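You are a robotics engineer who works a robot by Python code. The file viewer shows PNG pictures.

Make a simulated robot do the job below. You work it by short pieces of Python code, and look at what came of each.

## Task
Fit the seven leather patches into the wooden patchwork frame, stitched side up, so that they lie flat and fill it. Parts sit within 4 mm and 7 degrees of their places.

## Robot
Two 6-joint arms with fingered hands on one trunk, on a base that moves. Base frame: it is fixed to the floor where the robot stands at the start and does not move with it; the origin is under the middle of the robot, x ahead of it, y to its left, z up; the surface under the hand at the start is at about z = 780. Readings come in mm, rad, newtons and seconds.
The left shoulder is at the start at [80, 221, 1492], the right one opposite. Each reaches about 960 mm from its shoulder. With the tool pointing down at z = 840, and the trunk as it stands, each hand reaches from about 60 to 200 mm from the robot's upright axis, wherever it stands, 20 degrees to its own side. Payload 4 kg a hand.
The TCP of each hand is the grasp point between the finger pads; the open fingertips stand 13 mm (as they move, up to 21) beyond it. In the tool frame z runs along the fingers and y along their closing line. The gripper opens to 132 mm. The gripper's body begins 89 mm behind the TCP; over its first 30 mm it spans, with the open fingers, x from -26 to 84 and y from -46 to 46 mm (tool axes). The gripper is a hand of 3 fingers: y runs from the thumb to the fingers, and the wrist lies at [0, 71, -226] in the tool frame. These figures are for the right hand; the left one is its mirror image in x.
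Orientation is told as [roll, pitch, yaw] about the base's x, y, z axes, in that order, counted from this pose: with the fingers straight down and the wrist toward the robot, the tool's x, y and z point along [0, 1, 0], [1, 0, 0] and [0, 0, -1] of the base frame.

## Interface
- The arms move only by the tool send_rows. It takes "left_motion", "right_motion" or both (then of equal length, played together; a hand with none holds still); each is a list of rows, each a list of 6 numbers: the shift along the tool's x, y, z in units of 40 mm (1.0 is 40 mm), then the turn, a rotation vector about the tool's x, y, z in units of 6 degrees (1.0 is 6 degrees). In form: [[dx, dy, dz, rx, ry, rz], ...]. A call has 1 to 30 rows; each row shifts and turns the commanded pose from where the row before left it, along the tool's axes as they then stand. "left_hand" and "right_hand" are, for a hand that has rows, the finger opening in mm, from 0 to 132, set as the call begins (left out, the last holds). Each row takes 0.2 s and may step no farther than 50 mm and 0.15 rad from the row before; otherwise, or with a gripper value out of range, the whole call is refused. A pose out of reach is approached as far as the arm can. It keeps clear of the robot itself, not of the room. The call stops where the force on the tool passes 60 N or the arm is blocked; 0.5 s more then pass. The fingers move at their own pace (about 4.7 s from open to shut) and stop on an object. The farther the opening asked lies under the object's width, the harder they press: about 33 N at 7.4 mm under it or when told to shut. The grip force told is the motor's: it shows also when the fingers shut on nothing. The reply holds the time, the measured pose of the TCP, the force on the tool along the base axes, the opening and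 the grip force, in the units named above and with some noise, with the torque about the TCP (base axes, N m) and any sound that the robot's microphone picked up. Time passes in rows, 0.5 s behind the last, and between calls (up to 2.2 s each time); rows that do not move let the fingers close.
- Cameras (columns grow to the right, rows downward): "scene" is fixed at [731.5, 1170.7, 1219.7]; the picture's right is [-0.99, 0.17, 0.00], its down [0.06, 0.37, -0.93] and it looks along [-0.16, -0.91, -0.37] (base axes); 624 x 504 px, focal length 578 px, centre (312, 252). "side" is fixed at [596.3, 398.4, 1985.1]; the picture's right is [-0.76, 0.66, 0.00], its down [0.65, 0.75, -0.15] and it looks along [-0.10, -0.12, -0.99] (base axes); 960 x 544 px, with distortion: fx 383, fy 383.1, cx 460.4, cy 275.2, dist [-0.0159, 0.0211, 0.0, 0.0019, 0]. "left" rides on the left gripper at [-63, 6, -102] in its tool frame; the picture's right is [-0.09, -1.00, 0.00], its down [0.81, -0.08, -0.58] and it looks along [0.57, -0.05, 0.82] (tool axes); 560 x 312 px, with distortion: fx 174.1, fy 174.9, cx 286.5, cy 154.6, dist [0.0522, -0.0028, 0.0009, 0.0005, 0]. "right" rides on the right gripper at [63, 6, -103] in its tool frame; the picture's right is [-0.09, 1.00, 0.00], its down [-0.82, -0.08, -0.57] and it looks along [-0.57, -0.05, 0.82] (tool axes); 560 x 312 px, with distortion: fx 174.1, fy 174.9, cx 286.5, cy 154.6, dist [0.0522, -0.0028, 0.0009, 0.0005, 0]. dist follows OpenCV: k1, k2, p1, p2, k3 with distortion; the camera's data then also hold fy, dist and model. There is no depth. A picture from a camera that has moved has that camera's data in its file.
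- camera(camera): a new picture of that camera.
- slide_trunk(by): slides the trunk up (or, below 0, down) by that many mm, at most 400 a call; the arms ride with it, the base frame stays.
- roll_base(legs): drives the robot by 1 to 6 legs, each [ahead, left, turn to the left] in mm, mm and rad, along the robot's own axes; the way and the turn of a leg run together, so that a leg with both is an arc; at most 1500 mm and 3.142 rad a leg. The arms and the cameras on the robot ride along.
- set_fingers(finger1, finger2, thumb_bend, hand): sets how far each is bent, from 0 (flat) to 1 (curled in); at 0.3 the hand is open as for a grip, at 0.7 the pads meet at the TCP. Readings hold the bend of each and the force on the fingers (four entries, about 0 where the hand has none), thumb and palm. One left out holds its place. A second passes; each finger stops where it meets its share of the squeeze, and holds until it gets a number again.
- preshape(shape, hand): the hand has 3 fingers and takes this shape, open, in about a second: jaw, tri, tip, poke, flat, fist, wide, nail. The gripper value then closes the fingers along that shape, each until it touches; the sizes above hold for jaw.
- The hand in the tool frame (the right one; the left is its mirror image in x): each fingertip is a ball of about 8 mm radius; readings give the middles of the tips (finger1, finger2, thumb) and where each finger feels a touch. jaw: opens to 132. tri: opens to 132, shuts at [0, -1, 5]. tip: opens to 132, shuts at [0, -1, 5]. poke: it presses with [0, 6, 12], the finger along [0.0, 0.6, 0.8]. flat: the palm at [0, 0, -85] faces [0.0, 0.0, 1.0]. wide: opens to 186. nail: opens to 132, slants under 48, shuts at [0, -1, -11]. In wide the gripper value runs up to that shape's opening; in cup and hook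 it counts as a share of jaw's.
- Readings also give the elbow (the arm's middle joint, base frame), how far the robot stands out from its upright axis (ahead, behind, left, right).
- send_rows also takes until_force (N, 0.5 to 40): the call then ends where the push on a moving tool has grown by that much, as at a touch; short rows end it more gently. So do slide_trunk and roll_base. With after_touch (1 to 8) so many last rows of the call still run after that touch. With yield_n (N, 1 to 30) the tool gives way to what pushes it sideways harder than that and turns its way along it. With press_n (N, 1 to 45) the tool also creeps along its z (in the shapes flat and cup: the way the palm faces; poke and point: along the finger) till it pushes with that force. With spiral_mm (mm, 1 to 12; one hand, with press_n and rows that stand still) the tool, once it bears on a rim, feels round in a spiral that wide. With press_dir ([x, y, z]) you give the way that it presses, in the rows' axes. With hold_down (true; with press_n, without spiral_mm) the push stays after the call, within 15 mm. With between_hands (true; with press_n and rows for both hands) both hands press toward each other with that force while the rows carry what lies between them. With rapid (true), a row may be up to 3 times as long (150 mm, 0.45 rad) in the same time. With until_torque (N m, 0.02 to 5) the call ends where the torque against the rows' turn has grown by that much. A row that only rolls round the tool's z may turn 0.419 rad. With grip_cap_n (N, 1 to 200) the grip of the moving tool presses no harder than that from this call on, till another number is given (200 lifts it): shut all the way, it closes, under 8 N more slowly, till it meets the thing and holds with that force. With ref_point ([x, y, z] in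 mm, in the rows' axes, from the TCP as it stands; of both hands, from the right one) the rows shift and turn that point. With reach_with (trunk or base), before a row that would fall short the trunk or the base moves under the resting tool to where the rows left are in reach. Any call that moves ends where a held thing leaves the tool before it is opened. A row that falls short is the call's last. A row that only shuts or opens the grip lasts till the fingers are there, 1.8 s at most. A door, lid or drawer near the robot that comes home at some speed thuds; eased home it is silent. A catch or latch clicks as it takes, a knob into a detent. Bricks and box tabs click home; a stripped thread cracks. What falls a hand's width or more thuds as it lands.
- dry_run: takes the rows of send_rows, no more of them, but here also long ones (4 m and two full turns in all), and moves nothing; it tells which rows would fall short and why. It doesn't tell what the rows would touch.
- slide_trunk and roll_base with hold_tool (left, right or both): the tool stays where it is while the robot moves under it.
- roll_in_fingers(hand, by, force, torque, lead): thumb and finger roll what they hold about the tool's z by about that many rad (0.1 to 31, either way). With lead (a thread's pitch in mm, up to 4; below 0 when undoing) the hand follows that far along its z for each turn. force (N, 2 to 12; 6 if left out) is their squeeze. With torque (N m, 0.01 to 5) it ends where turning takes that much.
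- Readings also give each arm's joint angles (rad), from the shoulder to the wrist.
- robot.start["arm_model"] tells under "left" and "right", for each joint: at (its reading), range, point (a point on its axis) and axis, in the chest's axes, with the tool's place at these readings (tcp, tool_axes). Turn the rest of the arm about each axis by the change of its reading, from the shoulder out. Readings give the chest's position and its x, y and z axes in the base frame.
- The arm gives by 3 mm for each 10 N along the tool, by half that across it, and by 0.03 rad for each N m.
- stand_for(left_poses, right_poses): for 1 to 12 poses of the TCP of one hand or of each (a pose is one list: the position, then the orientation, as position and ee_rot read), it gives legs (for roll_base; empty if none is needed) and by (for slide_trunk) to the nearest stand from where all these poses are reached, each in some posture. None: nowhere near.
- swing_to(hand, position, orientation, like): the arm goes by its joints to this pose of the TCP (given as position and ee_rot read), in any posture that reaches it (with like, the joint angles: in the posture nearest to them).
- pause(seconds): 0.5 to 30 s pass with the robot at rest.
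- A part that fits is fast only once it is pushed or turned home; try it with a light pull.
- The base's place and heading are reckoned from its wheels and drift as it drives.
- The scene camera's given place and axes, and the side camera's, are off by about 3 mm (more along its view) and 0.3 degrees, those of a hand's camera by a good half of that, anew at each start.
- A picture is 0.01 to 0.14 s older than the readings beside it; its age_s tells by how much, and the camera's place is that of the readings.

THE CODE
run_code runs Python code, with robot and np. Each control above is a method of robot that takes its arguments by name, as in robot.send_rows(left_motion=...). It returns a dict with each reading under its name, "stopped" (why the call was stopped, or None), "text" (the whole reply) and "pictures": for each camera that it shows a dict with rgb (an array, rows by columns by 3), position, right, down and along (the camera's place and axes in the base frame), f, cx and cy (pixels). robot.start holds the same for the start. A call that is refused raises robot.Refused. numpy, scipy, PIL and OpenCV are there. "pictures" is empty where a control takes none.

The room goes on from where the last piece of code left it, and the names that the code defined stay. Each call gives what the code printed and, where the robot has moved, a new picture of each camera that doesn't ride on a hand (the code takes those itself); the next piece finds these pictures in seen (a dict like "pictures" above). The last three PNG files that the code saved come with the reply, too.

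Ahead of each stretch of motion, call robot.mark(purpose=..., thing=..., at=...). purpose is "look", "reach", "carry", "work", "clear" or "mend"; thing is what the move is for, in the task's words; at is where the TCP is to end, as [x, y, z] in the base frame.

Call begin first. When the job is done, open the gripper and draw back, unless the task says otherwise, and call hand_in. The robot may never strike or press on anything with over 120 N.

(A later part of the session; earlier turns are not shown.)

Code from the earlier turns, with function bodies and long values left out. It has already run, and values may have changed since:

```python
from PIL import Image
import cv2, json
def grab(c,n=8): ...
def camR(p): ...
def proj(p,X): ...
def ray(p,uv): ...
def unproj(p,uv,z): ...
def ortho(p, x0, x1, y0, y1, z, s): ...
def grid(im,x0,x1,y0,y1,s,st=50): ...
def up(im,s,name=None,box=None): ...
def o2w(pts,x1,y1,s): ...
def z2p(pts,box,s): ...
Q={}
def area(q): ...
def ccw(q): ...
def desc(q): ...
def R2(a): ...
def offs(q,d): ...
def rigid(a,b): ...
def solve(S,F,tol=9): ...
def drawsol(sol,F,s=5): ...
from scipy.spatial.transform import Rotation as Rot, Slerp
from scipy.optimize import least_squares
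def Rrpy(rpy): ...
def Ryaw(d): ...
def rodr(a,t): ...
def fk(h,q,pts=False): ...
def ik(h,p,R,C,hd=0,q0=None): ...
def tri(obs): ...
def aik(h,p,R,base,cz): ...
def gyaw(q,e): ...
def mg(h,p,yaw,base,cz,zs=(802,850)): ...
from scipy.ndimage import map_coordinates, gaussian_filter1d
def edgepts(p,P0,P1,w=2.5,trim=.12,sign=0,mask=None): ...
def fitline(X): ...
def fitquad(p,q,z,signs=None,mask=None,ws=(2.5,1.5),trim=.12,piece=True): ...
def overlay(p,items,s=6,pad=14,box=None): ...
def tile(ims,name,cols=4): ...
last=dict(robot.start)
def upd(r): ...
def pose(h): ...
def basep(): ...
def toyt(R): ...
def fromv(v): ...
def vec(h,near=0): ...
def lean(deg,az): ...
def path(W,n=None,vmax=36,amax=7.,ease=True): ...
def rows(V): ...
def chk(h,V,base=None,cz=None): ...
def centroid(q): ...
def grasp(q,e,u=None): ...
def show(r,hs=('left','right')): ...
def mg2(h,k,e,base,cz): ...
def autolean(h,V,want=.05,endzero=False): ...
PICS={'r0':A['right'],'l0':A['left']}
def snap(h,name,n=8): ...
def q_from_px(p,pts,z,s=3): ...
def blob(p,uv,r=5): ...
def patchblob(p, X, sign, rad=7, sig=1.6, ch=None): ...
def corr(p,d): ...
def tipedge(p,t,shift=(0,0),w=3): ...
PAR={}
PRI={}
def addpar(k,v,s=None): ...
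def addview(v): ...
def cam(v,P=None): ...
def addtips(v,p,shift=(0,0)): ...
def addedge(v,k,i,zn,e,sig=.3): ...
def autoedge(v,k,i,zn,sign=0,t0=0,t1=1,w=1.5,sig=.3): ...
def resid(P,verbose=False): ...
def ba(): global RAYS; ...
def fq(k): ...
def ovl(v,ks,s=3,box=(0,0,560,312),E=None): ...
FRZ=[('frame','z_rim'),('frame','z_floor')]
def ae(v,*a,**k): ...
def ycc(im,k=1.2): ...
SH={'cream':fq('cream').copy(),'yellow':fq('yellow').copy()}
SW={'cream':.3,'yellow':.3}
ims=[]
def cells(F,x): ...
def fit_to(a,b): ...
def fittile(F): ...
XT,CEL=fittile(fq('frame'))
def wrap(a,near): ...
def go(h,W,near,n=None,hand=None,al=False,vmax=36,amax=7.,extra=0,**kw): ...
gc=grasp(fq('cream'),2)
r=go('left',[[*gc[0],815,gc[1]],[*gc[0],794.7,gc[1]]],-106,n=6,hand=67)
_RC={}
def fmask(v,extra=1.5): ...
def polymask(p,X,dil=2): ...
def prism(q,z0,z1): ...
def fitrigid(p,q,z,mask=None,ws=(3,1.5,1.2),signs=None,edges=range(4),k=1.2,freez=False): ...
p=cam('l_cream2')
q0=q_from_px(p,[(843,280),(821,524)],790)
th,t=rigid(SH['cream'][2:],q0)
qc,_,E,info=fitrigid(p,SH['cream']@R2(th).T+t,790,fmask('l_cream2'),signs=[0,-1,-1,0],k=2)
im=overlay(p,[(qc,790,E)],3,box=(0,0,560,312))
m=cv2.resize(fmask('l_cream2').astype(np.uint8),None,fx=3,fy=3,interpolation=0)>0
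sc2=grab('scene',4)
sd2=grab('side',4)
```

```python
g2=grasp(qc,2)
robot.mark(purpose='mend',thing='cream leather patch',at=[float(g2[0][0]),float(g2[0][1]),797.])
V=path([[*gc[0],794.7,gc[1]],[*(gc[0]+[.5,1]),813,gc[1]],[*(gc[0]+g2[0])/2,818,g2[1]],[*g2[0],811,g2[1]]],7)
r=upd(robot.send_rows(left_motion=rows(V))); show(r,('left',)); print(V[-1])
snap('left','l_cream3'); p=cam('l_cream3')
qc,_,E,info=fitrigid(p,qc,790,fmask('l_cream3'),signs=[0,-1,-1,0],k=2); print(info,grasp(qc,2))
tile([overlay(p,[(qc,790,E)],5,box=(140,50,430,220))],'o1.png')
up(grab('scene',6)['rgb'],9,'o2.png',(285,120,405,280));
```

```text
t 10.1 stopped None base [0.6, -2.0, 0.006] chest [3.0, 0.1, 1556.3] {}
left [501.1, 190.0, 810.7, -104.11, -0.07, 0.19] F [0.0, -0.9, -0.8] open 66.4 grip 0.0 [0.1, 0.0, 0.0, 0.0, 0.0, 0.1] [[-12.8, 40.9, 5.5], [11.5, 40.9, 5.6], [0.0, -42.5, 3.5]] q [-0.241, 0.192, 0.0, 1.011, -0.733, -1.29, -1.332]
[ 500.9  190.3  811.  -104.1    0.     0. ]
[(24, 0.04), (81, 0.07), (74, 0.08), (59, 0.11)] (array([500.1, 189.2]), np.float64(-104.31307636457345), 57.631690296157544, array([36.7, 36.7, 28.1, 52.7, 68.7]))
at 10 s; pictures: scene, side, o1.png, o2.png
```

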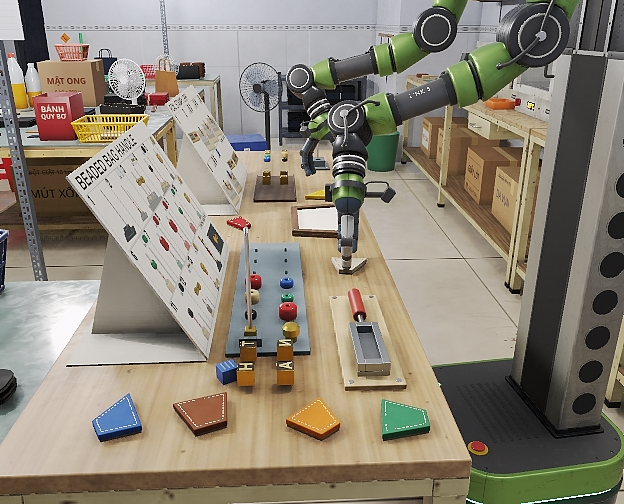

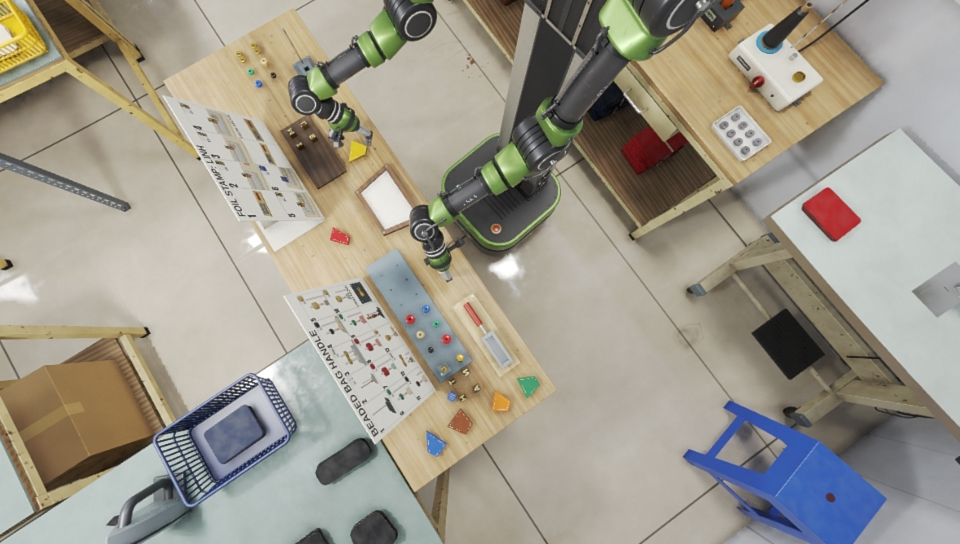

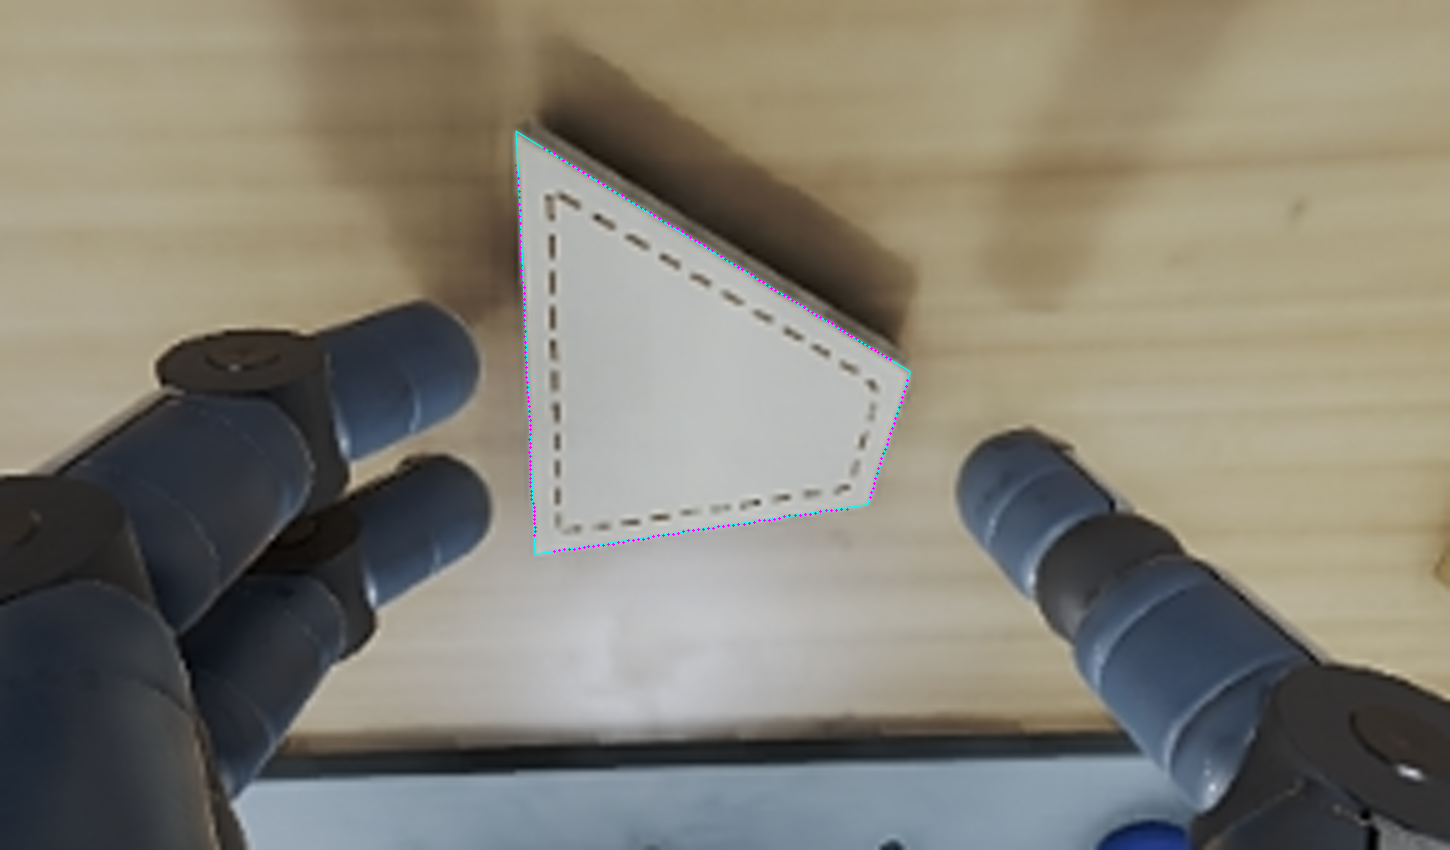

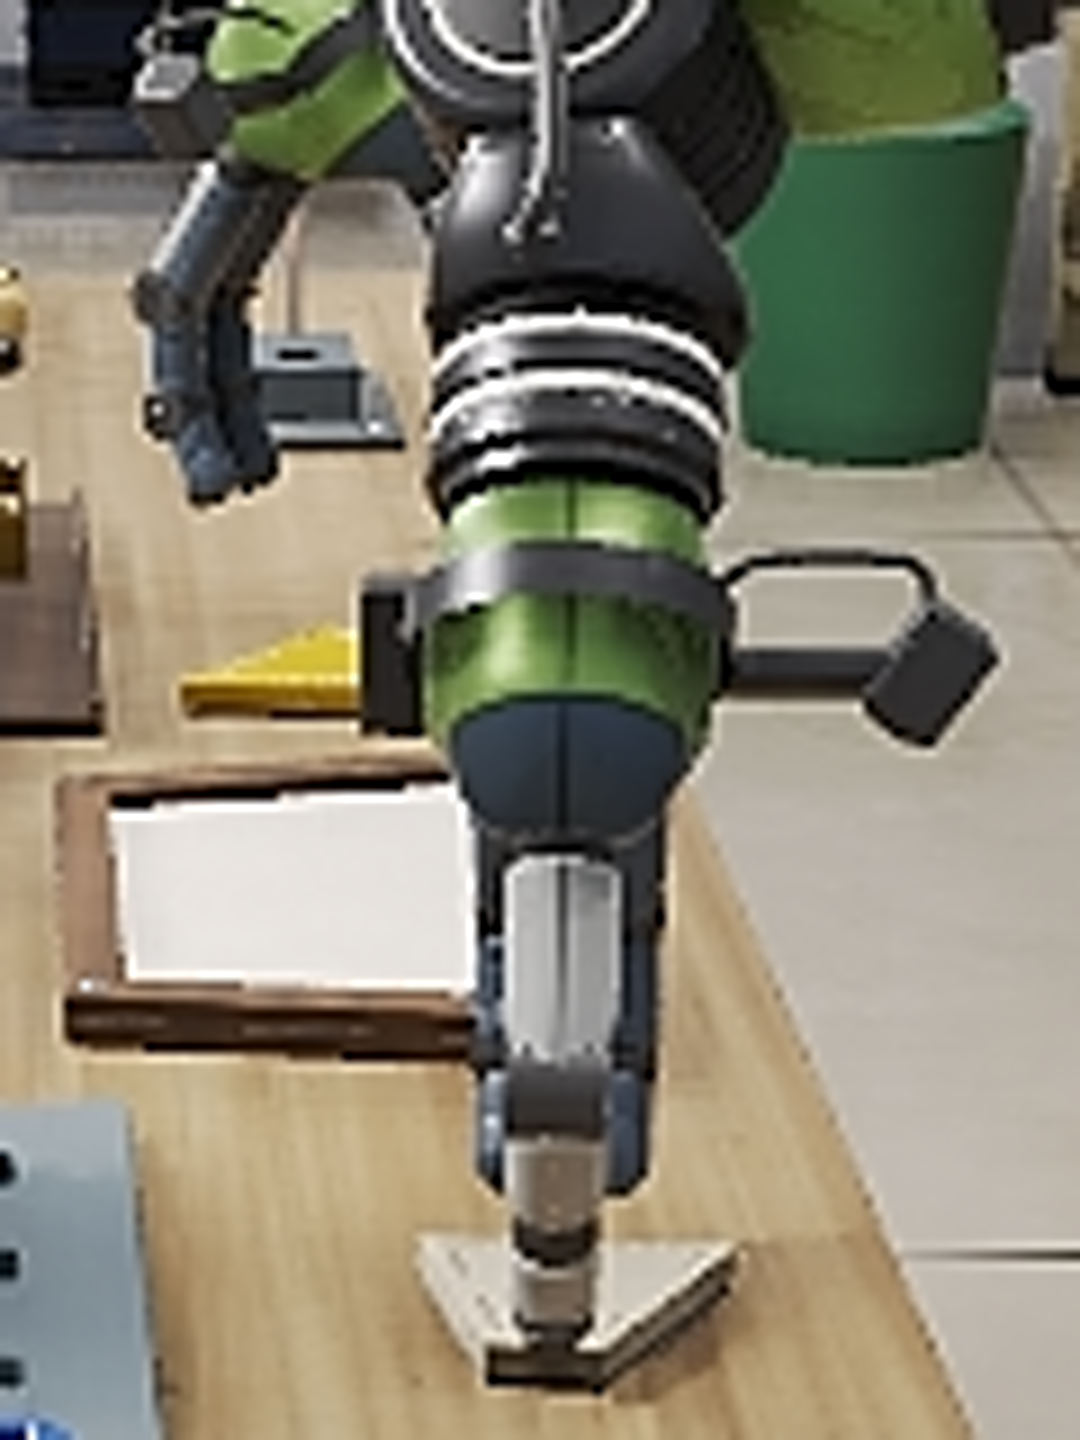

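```python
g2=grasp(qc,2)
robot.mark(purpose='reach',thing='cream leather patch',at=[float(g2[0][0]),float(g2[0][1]),795.])
r=go('left',[[*g2[0],794.2,g2[1]]],-104,n=6,until_force=3); print(r.get('left_touch'),r['left_wrist_torque'])
snap('left','l_cream4'); p=cam('l_cream4')
qc,z,E,info=fitrigid(p,qc,790,fmask('l_cream4'),signs=[0,-1,-1,0],k=2); print(info,grasp(qc,2))
tile([overlay(p,[(qc,790,E)],5,box=(140,50,430,220))],'o1.png')
```

```text
t 11.7 stopped None base [0.6, -2.0, 0.006] chest [3.0, 0.2, 1556.3] {}
left [501.5, 189.2, 795.8, -104.57, 0.04, -0.31] F [-0.5, 0.3, 0.8] open 66.4 grip 0.0 [0.7, 0.0, 0.1, 0.0, 0.1, 0.0] [[-12.8, 40.9, 5.5], [11.5, 40.9, 5.6], [0.0, -42.5, 3.5]] q [-0.246, 0.213, 0.0, 0.929, -0.75, -1.236, -1.285]
   aim [500.13, 189.21, 794.2, -104.31, 0.0, 0.0]
["left joints allow a turn about the tool's z of: [1.222, -1.222]"]
[[-14.3, 42.9, 13.9], None, None] [-0.01, 0.03, 0.0]
[(20, 0.77), (88, 0.03), (78, 0.09), (34, 0.87)] (array([499.6, 189.4]), np.float64(-104.19236735886692), 57.631690296157466, array([36.7, 36.7, 28.1, 52.7, 68.7]))
at 12 s; pictures: scene, side, o1.png
```

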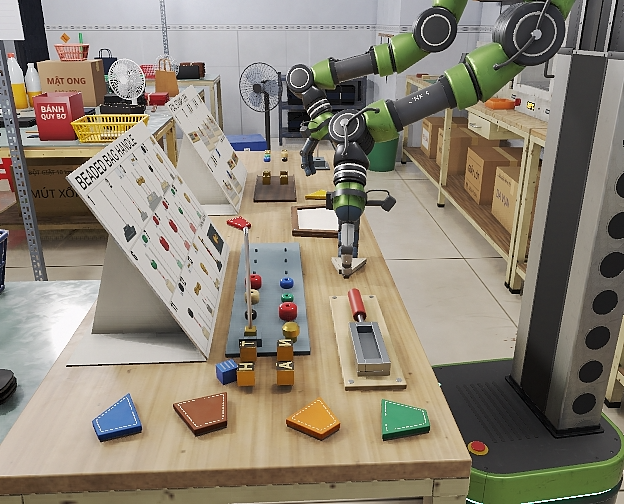

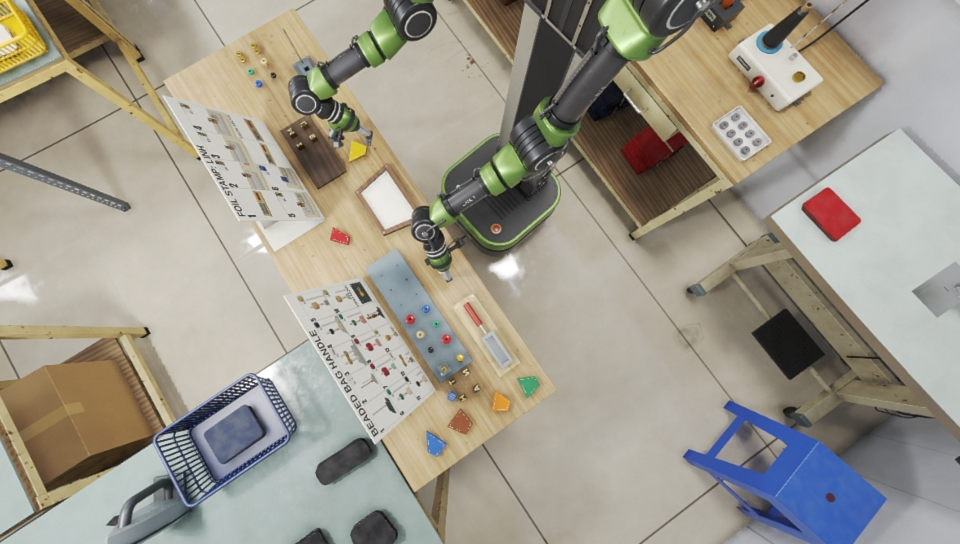

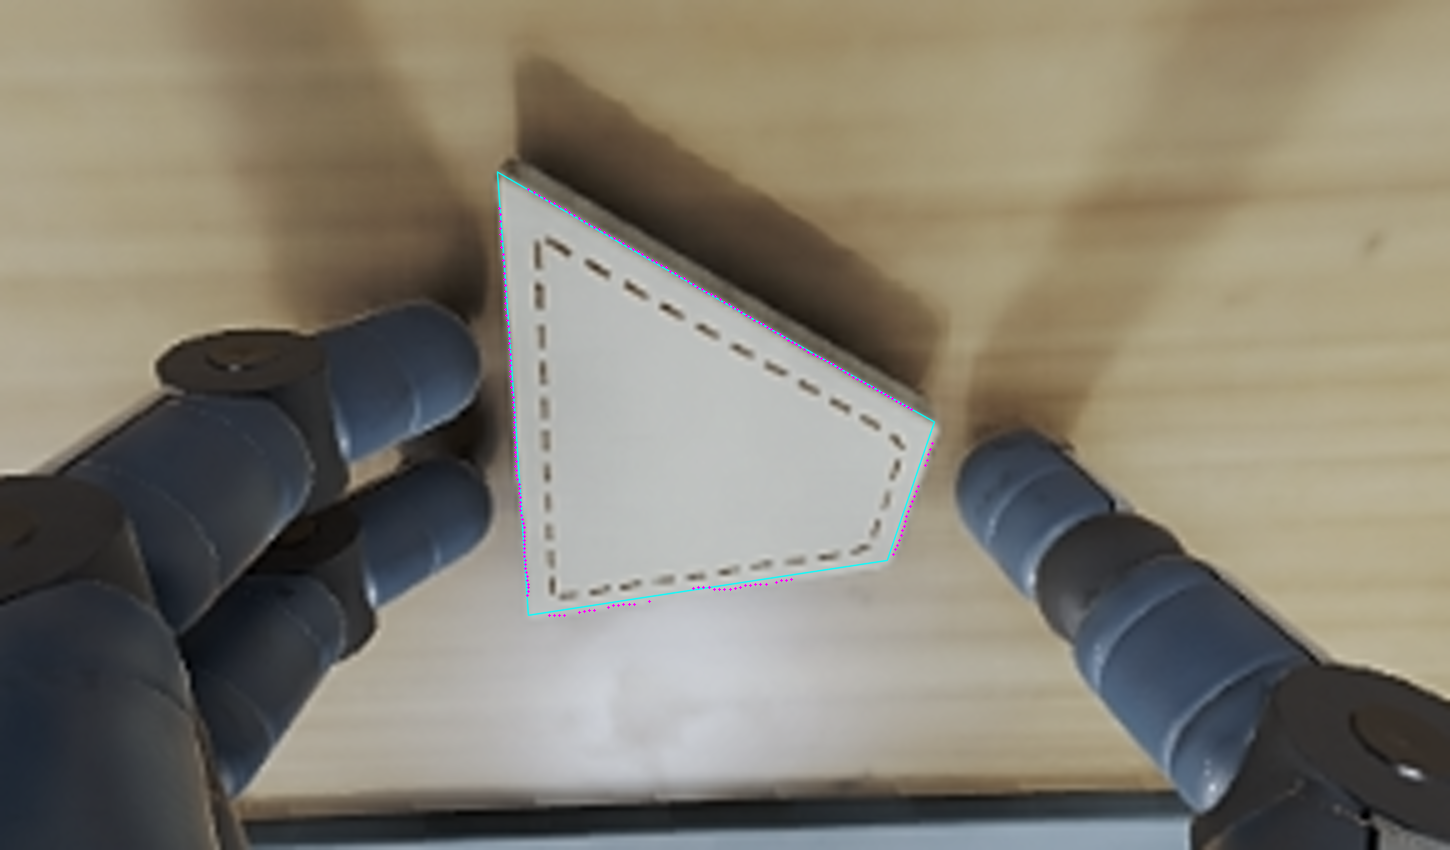

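```python
r=upd(robot.send_rows(left_motion=[[0]*6],left_hand=0,grip_cap_n=8)); show(r,('left',)); print(r.get('left_touch'),r['left_wrist_torque'])
snap('left','l_cream5'); p=cam('l_cream5'); show(last,('left',))
qc,z,E,info=fitrigid(p,qc,790,fmask('l_cream5'),signs=[-1,-1,-1,0],k=2,freez=True); print(z,info,grasp(qc,2))
tile([overlay(p,[(qc,z,E)],5,box=(140,50,430,220))],'o1.png')
```

```text
t 13.1 stopped None base [0.6, -2.0, 0.006] chest [3.0, 0.1, 1556.2] {}
left [501.6, 189.2, 795.6, -104.57, 0.04, -0.31] F [-0.3, 0.0, -0.3] open 53.8 grip 8.4 [3.5, 4.2, 0.1, 0.0, 7.4, 0.0] [[-12.4, 36.2, 5.1], [11.7, 34.7, 5.1], [-0.4, -35.0, 4.4]] q [-0.244, 0.213, 0.0, 0.929, -0.75, -1.236, -1.285]
[[-12.0, 30.4, 5.3], [10.9, 29.9, 5.3], [0.2, -27.9, 3.9]] [0.01, 0.0, -0.01]
t 13.1 stopped None base [0.6, -2.0, 0.006] chest [3.0, 0.1, 1556.2] {}
left [501.6, 189.2, 795.6, -104.57, 0.04, -0.31] F [-0.3, 0.0, -0.3] open 53.8 grip 8.4 [3.5, 4.2, 0.1, 0.0, 7.4, 0.0] [[-12.4, 36.2, 5.1], [11.7, 34.7, 5.1], [-0.4, -35.0, 4.4]] q [-0.244, 0.213, 0.0, 0.929, -0.75, -1.236, -1.285]
787.440311443237 [None, (87, -0.0), (30, -0.0), (60, -0.0)] (array([499.7, 188.1]), np.float64(-104.16611581547646), 57.63169029615748, array([36.7, 36.7, 28.1, 52.7, 68.7]))
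at 13 s; pictures: scene, side, o1.png
```

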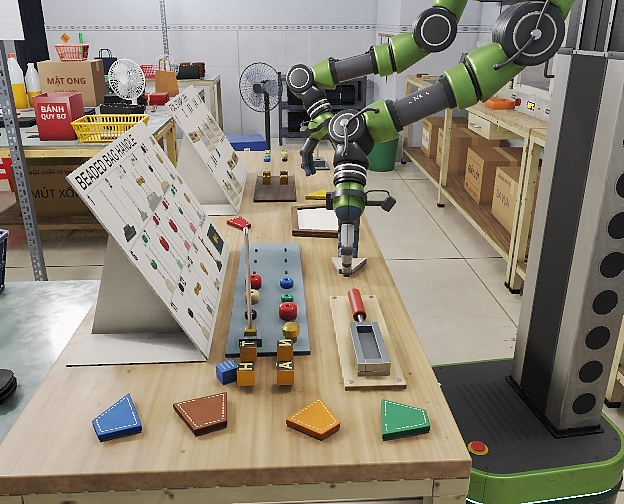

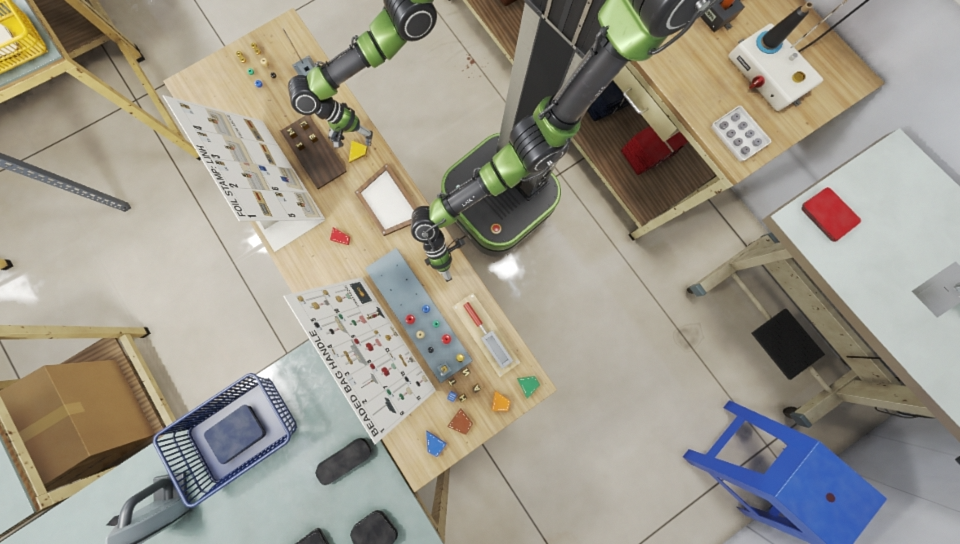

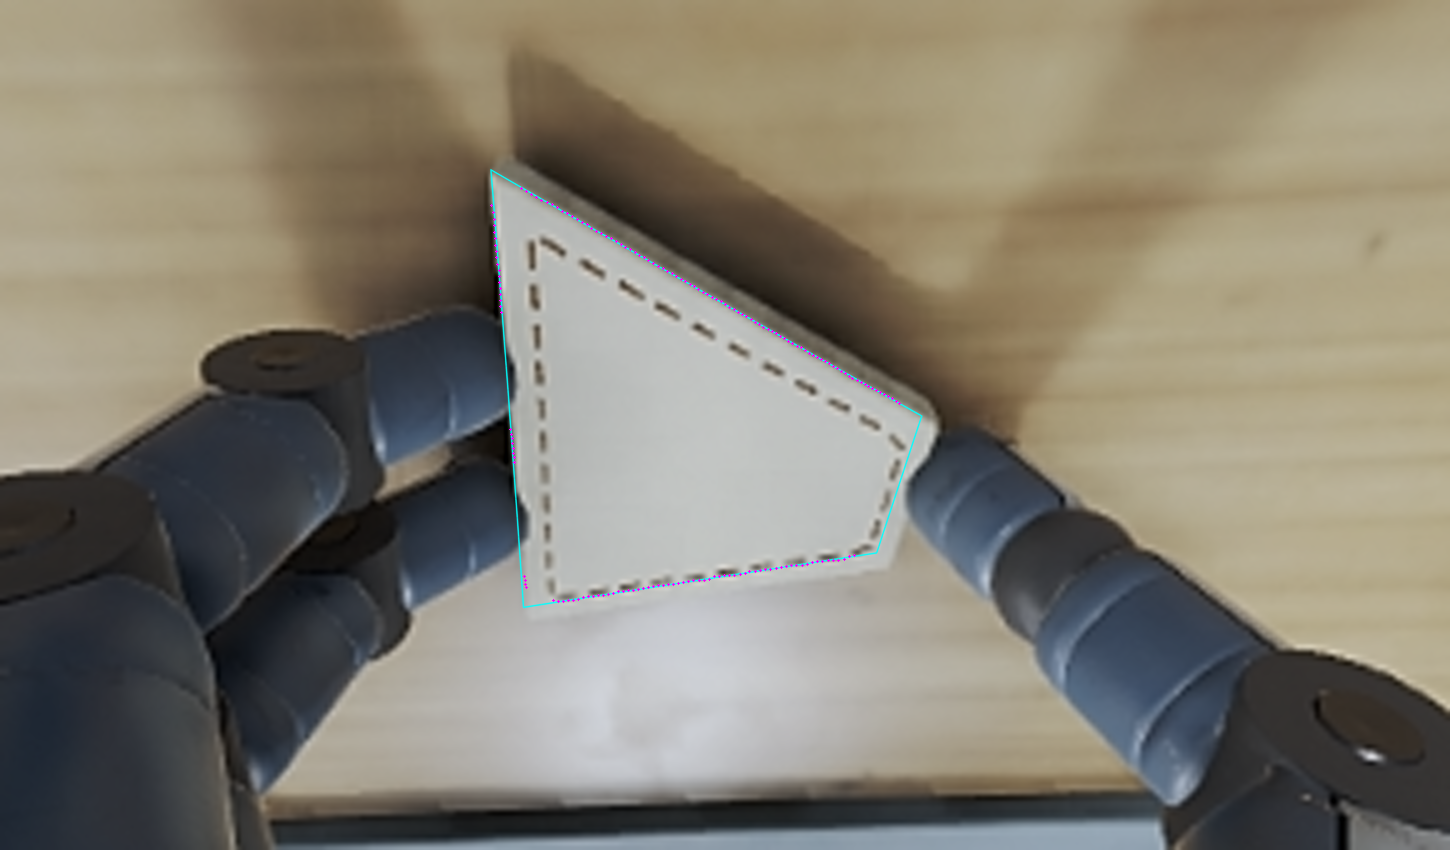

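```python
def stitchpts(p,a,b,k,w=1.6,mask=None,trim=.03):
    # ridge points along a-b (3D); w in mm
    ch={'cream':2,'yellow':2,'orange':2,'brown':2,'red':1,'green':0,'blue':0}[k]; im=p['rgb'].astype(float); im=(im[...,ch]+im.mean(2))/2*(-1 if k=='cream' else 1)
    L=np.linalg.norm(b-a); T=(b-a)/L; N=np.cross(T,[0,0,1.]); N/=np.linalg.norm(N); t=np.arange(trim*L+1.5,L*(1-trim)-1.5,.6); s=np.arange(-w-1.5,w+1.51,.1)
    X=a+t[:,None,None]*T+s[None,:,None]*N; uv=proj(p,X); v=map_coordinates(im,[uv[...,1],uv[...,0]],order=3,mode='nearest')
    g=-gaussian_filter1d(gaussian_filter1d(v,1,axis=0),5.5,axis=1,order=2,truncate=6,mode='nearest')*30; g[:,np.abs(s)>w]=-1e3
    j=g.argmax(1); ii=np.arange(len(t)); m=g[ii,j]; u=uv[ii,j]; H,W=im.shape
    ok=(np.abs(s[j])<w-.15)&(u[:,0]>2)&(u[:,0]<W-3)&(u[:,1]>2)&(u[:,1]<H-3)
    if mask is not None: ok&=~mask[np.clip(u[:,1].round().astype(int),0,H-1),np.clip(u[:,0].round().astype(int),0,W-1)]
    if ok.sum()<3: return np.zeros((0,2))
    ok&=m>max(2.5,.5*np.percentile(m[ok],85)); return u[ok]
def stitchquad(p,q,z,k,mask=None,ins=3.8):
    s=offs(q,-ins); 
    for w in(1.8,1.):
        E=[stitchpts(p,np.r_[s[i],z],np.r_[s[(i+1)%4],z],k,w,mask) for i in range(4)]; Ls=[fitline(unproj(p,e,z)[:,:2]) for e in E]
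        s=np.array([np.linalg.solve([Ls[i-1][0],Ls[i][0]],[Ls[i-1][1],Ls[i][1]]) for i in range(4)])
    return s,E
def edgedist(q,s):
    e=np.roll(q,-1,0)-q; n=np.c_[e[:,1],-e[:,0]]/np.linalg.norm(e,axis=1)[:,None]; return ((q-(s+np.roll(s,-1,0))/2)*n).sum(1)
np.set_printoptions(precision=2)
q3,_,_,_=fitrigid(cam('l_cream3'),qc+[.4,1],790,fmask('l_cream3'),signs=[0,-1,-1,0],k=2,ws=(1.5,1.2))
ims=[]
for v,k,q in(('l_cream','cream',fq('cream')),('l_cream3','cream',q3),('l_cream4','cream',q3),('l_cream5','cream',q3),('r_yellow','yellow',fq('yellow')))+tuple(('scene',k,SH[k]) for k in('blue','brown','orange','green'))+(('r0','red',SH['red']),):
    p=cam(v); s,E=stitchquad(p,q,790,k,fmask(v) if 'tips' in PICS[v] else None); print(v,k,'inset',edgedist(q,s),desc(s)[:2],centroid(s),np.sqrt(area(s))); ims.append(overlay(p,[(s,790,E)],4,8))
tile(ims,'o1.png')
```

```text
l_cream cream inset [4.02 4.26 4.27 3.86] (array([19.16, 55.08, 56.56, 50.33]), array([108.88, 112.43,  64.24,  74.45])) [488.64 164.25] 43.11412993291028
l_cream3 cream inset [3.94 4.24 4.17 3.74] (array([18.85, 55.46, 57.17, 50.56]), array([110.72, 111.43,  64.22,  73.63])) [499.57 185.07] 43.2810867009913
l_cream4 cream inset [3.2  3.91 4.2  3.04] (array([19.67, 56.36, 57.95, 50.99]), array([110.45, 111.08,  64.16,  74.31])) [499.86 185.41] 44.03978089660126
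l_cream5 cream inset [3.21 4.01 3.85 3.11] (array([19.68, 56.76, 57.92, 51.19]), array([109.87, 111.34,  63.98,  74.81])) [499.75 185.23] 44.1686285501649
r_yellow yellow inset [3.74 4.21 4.42 3.97] (array([47.56, 64.54, 51.99, 22.56]), array([104.28,  72.41,  57.88, 125.44])) [ 461.48 -288.06] 44.05277224490833
scene blue inset [4.33 3.19 5.62 5.07] (array([58.27, 49.66, 24.58, 38.81]), array([ 82.85,  54.37, 121.32, 101.46])) [864.74 586.3 ] 40.538006765760215
scene brown inset [4.45 3.35 4.65 5.04] (array([48.83, 55.68, 50.12, 31.58]), array([103.8 ,  77.37,  74.45, 104.38])) [764.63 590.43] 45.74810764359326
scene orange inset [4.91 4.14 3.97 5.13] (array([23.01, 45.75, 47.79, 40.71]), array([105.65, 107.29,  67.34,  79.73])) [637.14 625.35] 38.205236715457424
scene green inset [4.23 3.37 5.01 4.98] (array([23.71, 45.77, 54.08, 48.51]), array([105.12, 112.51,  72.31,  70.05])) [537.34 642.68] 41.644089900183985
r0 red inset [4.73 3.98 5.28 2.38] (array([56.4 , 35.73, 53.49, 19.03]), array([116.79,  67.09,  95.59,  80.53])) [688.79 -94.33] 37.81274309628888
at 13 s; pictures: o1.png
```

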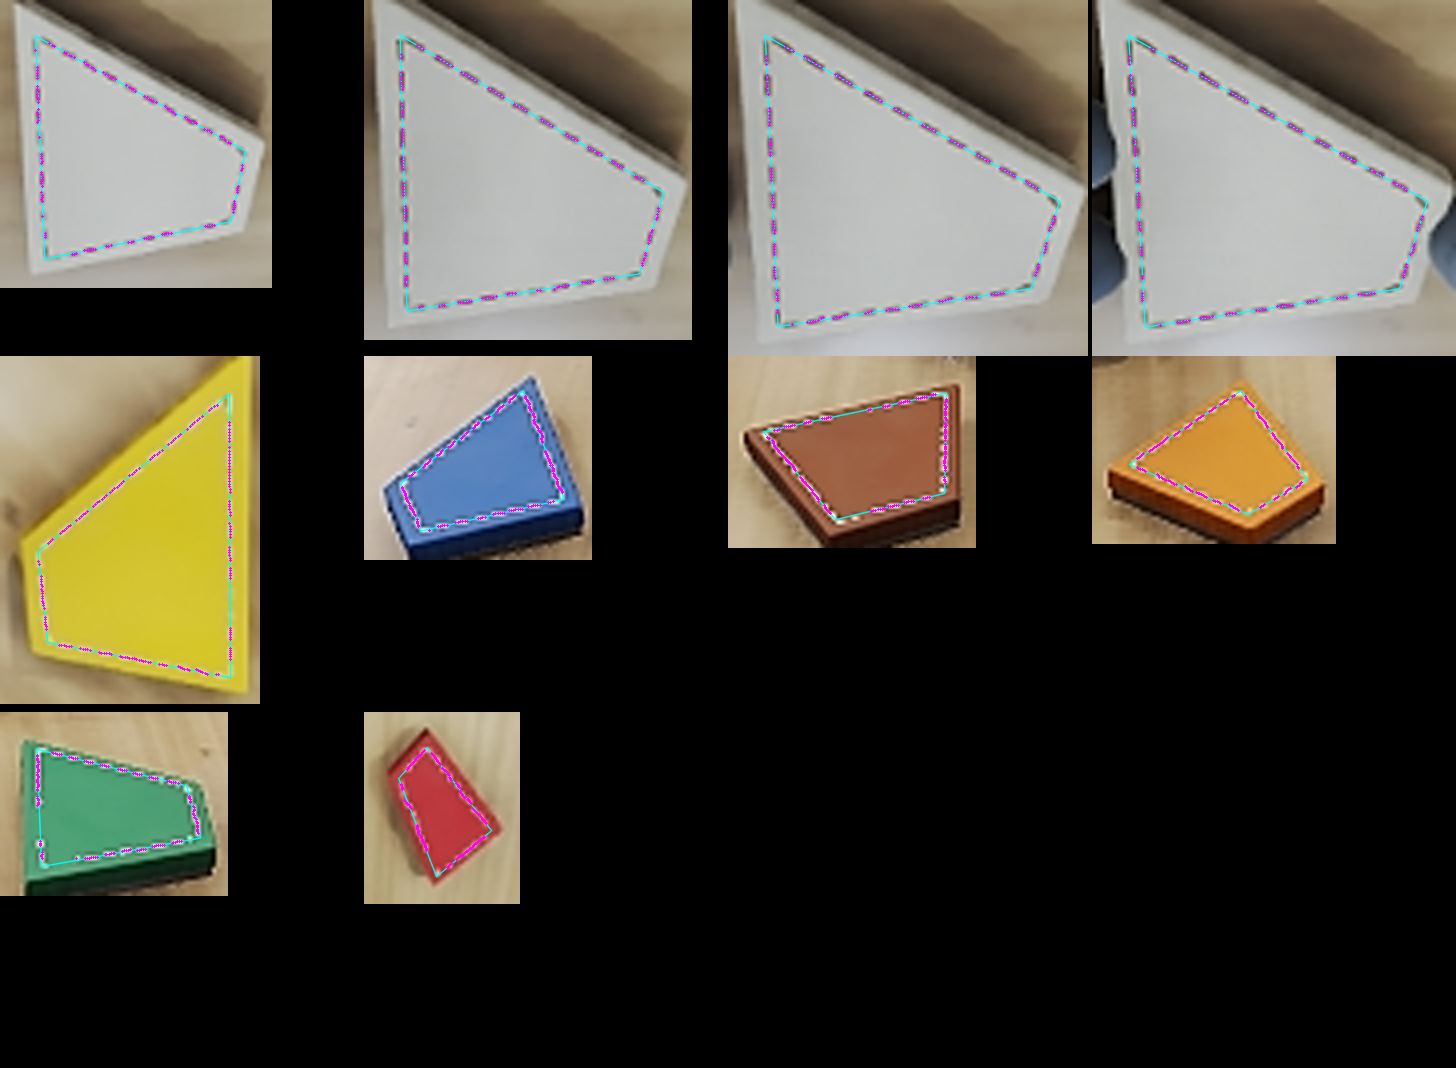

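```python
INS=4.0
s3,_=stitchquad(cam('l_cream3'),q3,790.3,'cream',fmask('l_cream3'),4); s1,_=stitchquad(cam('l_cream'),fq('cream'),790.3,'cream',None,4); s5,_=stitchquad(cam('l_cream5'),q3,790.3,'cream',fmask('l_cream5'),4)
def rescale(s,a): c=centroid(s); return c+(s-c)*np.sqrt(a/area(s))
a_=(area(s1)+area(s3))/2
SH['cream']=offs(np.mean([fit_to(rescale(s,a_),s3) for s in(s1,s3,s5)],0),INS)
SH['yellow']=(offs(stitchquad(cam('r_yellow'),fq('yellow'),790.3,'yellow',None,4)[0],INS)+fq('yellow'))/2
for k in('blue','brown','orange','green'): SH[k]=offs(SH[k],-.3)
SH['red']=offs(stitchquad(cam('r0'),SH['red'],790.3,'red',None,4)[0],INS)
XT,CEL=fittile(fq('frame'))
def fitstitch(p,q,z,k,mask=None,zs=1.,ts=.5,ws=(1.8,1.,.8)):
    # 6-DoF fit of a patch's top face; returns 3D corners
    c=centroid(q); s=np.c_[offs(q,-INS)-c,np.full(4,.3)]; o=np.c_[q-c,np.zeros(4)]; x=np.zeros(6)
    T=lambda x,P:P@Rot.from_rotvec(np.radians(x[3:])).as_matrix().T+np.r_[c,z]+x[:3]
    for w in ws:
        S_=T(x,s); E=[stitchpts(p,S_[i],S_[(i+1)%4],k,w,mask) for i in range(4)]; D=[ray(p,e) for e in E]
        def f(x,sp=False):
            S_=T(x,s)-p['position']; r=[]
            for i in range(4): n=np.cross(S_[i],S_[(i+1)%4]); r.append(D[i]@n/np.linalg.norm(n)*p['f']/.4)
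            return r if sp else np.r_[np.concatenate(r),x/[20,20,zs,ts,ts,20]]
        x=least_squares(f,x,loss='soft_l1').x
    return T(x,o),E,x,[(len(r),round(float(np.sqrt(np.mean(r**2))*.4),2)) if len(r) else None for r in f(x,True)]
p=cam('l_cream5'); X,E,x,info=fitstitch(p,fit_to(SH['cream'],q3),791.5,'cream',fmask('l_cream5'),2); print(x,info)
H=(X-p['tcp'])@p['R']; print(H)
def placepose(H,cell,near):
    th,t=rigid(H[:,[1,0]],cell); return t,wrap(np.degrees(th),near)
t,yw=placepose(H,CEL['cream'],-187); print(t,yw)
robot.mark(purpose='carry',thing='cream leather patch',at=[float(t[0]),float(t[1]),808.5])
v0=vec('left',-104)
r=go('left',[[v0[0],v0[1]-3,817,v0[3]],[(v0[0]+t[0])/2,(v0[1]+t[1])/2,840,(v0[3]+yw)/2],[t[0],t[1]+4,826,yw],[*t,814,yw]],-104,n=19)
snap('left','l_pc1'); p=cam('l_pc1'); Xp=H@p['R'].T+p['tcp']
X,E,x,info=fitstitch(p,Xp[:,:2],Xp[:,2].mean(),'cream',fmask('l_pc1')); print(x,info,(X-p['tcp'])@p['R'])
tile([overlay(p,[(X,0,E),(fq('frame'),793.8,None),(fq('frame'),788.3,None)],3,box=(0,0,560,312))],'o1.png')
```

```text
gaps [-0.11, 0.97] {'blue': 0.5, 'yellow': 0.1, 'brown': 0.5, 'red': 0.9, 'cream': 0.2, 'green': 0.3, 'orange': 0.3}
[-1.15  0.5   0.91  0.17  0.1   0.29] [(18, 0.14), (51, 0.08), (46, 0.11), (39, 0.09)]
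[[ 13.   -27.44   3.27]
 [-11.49 -28.98   3.09]
 [-39.01  29.23   2.9 ]
 [ 29.35  28.44   3.42]]
[475.43 -53.13] -187.4516600393422
t 17.3 stopped None base [0.6, -2.0, 0.006] chest [3.8, -1.2, 1556.9] {}
left [474.7, -51.8, 811.8, 172.98, 0.37, 0.19] F [0.2, 0.2, -1.1] open 53.8 grip 8.0 [3.6, 3.9, 0.0, 0.0, 7.5, 0.0] [[-12.4, 36.2, 5.1], [11.7, 34.7, 5.1], [-0.4, -35.0, 4.4]] q [-0.688, 0.204, 0.0, 1.0, -0.586, -0.677, -2.213]
   aim [475.43, -53.13, 814.0, -187.45, 0.0, 0.0]
["left joints allow a turn about the tool's z of: [0.349, -1.222]"]
[ 0.5  -1.07 -0.02 -0.03  0.    0.23] [(12, 0.19), None, (50, 0.11), (6, 0.0)] [[ 13.88 -28.13   2.98]
 [-10.61 -29.57   3.13]
 [-37.91  28.75   3.54]
 [ 30.44  27.69   3.09]]
at 17 s; pictures: scene, side, o1.png
```

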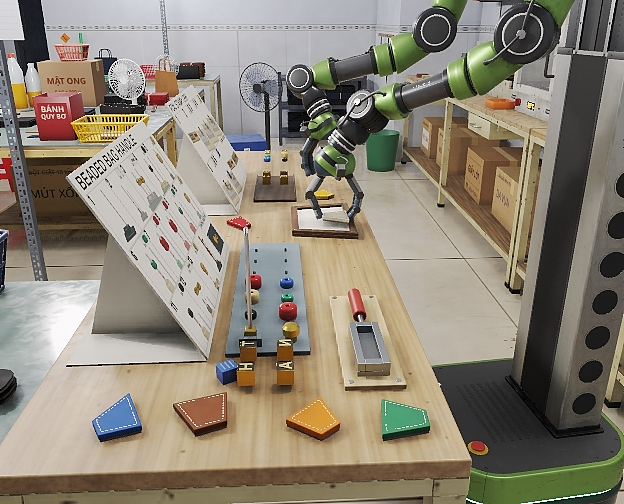

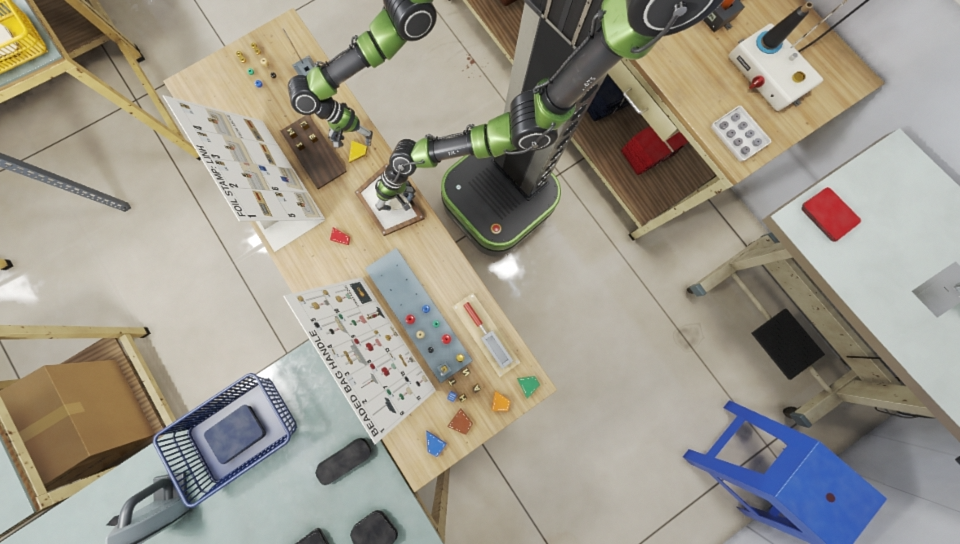

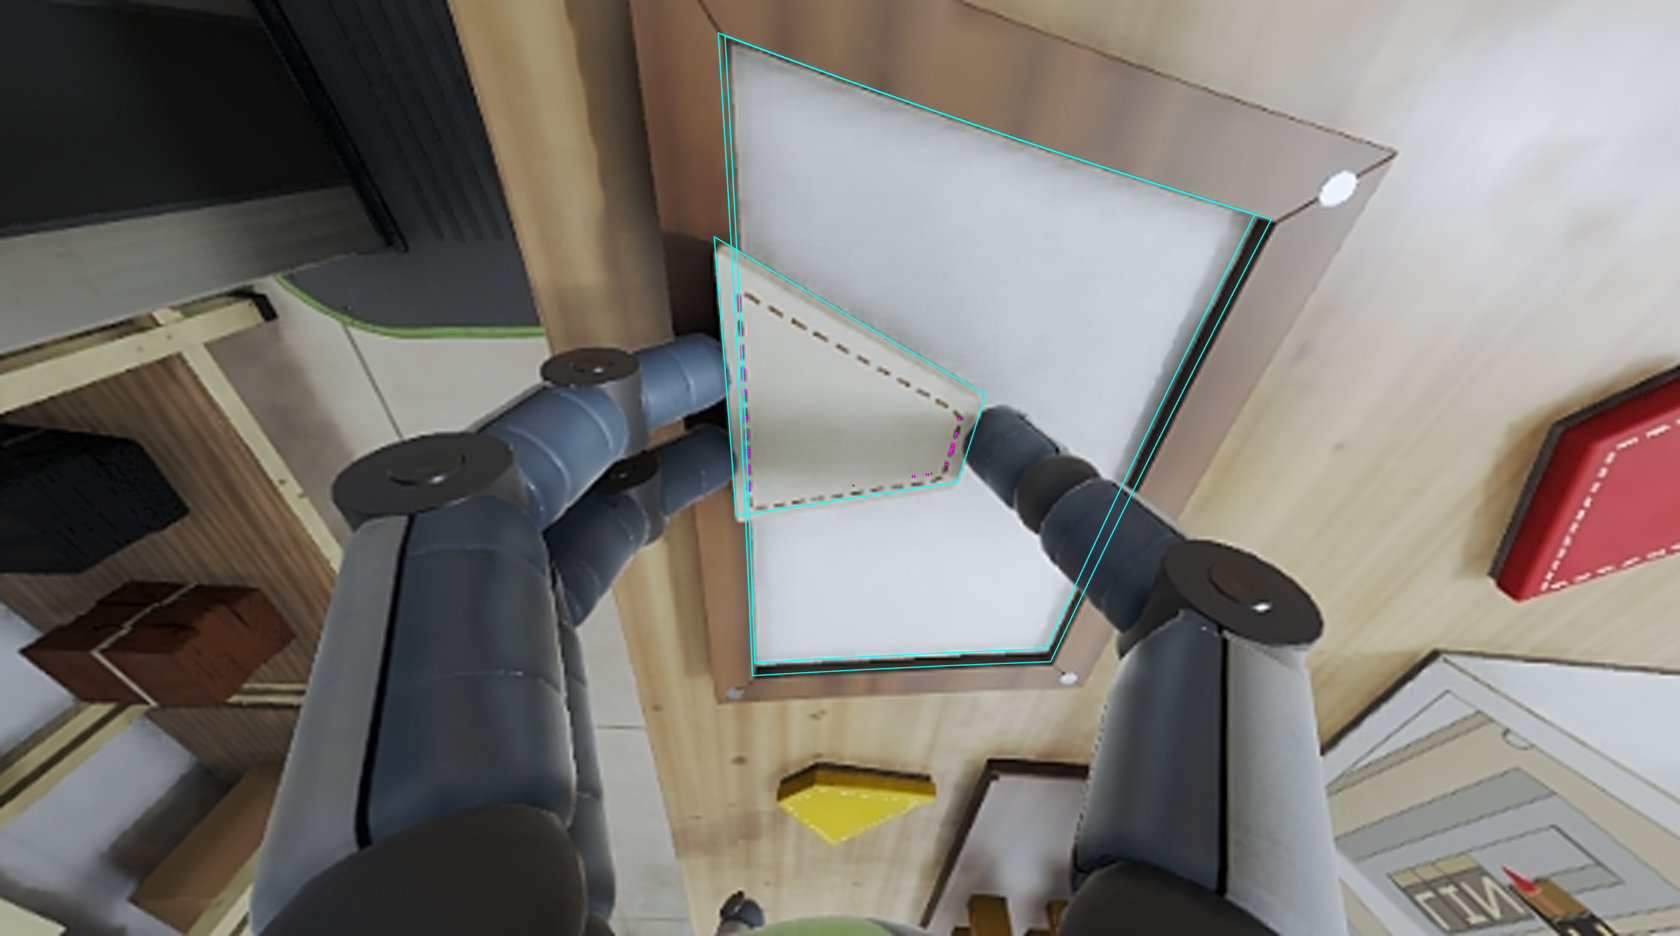

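```python
for v,p in PICS.items():
    if 'tcp' in p: print(v,(p['position']-p['tcp'])@p['R'],np.degrees(Rot.from_matrix(camR(p)@p['R']).as_rotvec()))
p5=cam('l_cream5'); p=cam('l_pc1')
print(proj(p5,H@p5['R'].T+p5['tcp']),proj(p,H@p['R'].T+p['tcp']))
tile([overlay(q,[(H@q['R'].T+q['tcp'],0,None)],6,box=(200,60,360,190)) for q in(p5,p)],'o1.png')
```

```text
r0 [  62.61    6.97 -102.97] [ 26.62  29.09 -91.88]
l0 [ -61.95    4.27 -104.04] [ 26.31 -29.14  92.05]
r1 [  63.01    5.07 -102.48] [ 26.59  29.15 -91.84]
l_cream [ -63.74    7.05 -102.33] [ 26.41 -29.18  92.01]
r_yellow [  64.      5.51 -102.43] [ 26.54  29.   -91.95]
l_cream2 [ -63.93    5.29 -103.26] [ 26.57 -29.14  91.84]
l_cream3 [ -63.68    6.54 -103.  ] [ 26.36 -29.3   92.01]
l_cream4 [ -65.88    6.71 -103.24] [ 26.42 -29.2   91.93]
l_cream5 [ -66.      6.64 -103.24] [ 26.45 -29.18  91.94]
l_pc1 [ -62.22    5.79 -102.81] [ 26.66 -29.17  92.04]
[[317.72 162.9 ]
 [327.01 134.96]
 [238.01  84.14]
 [245.05 173.89]] [[317.98 158.96]
 [327.58 129.96]
 [236.26  76.41]
 [243.93 170.1 ]]
at 17 s; pictures: o1.png
```

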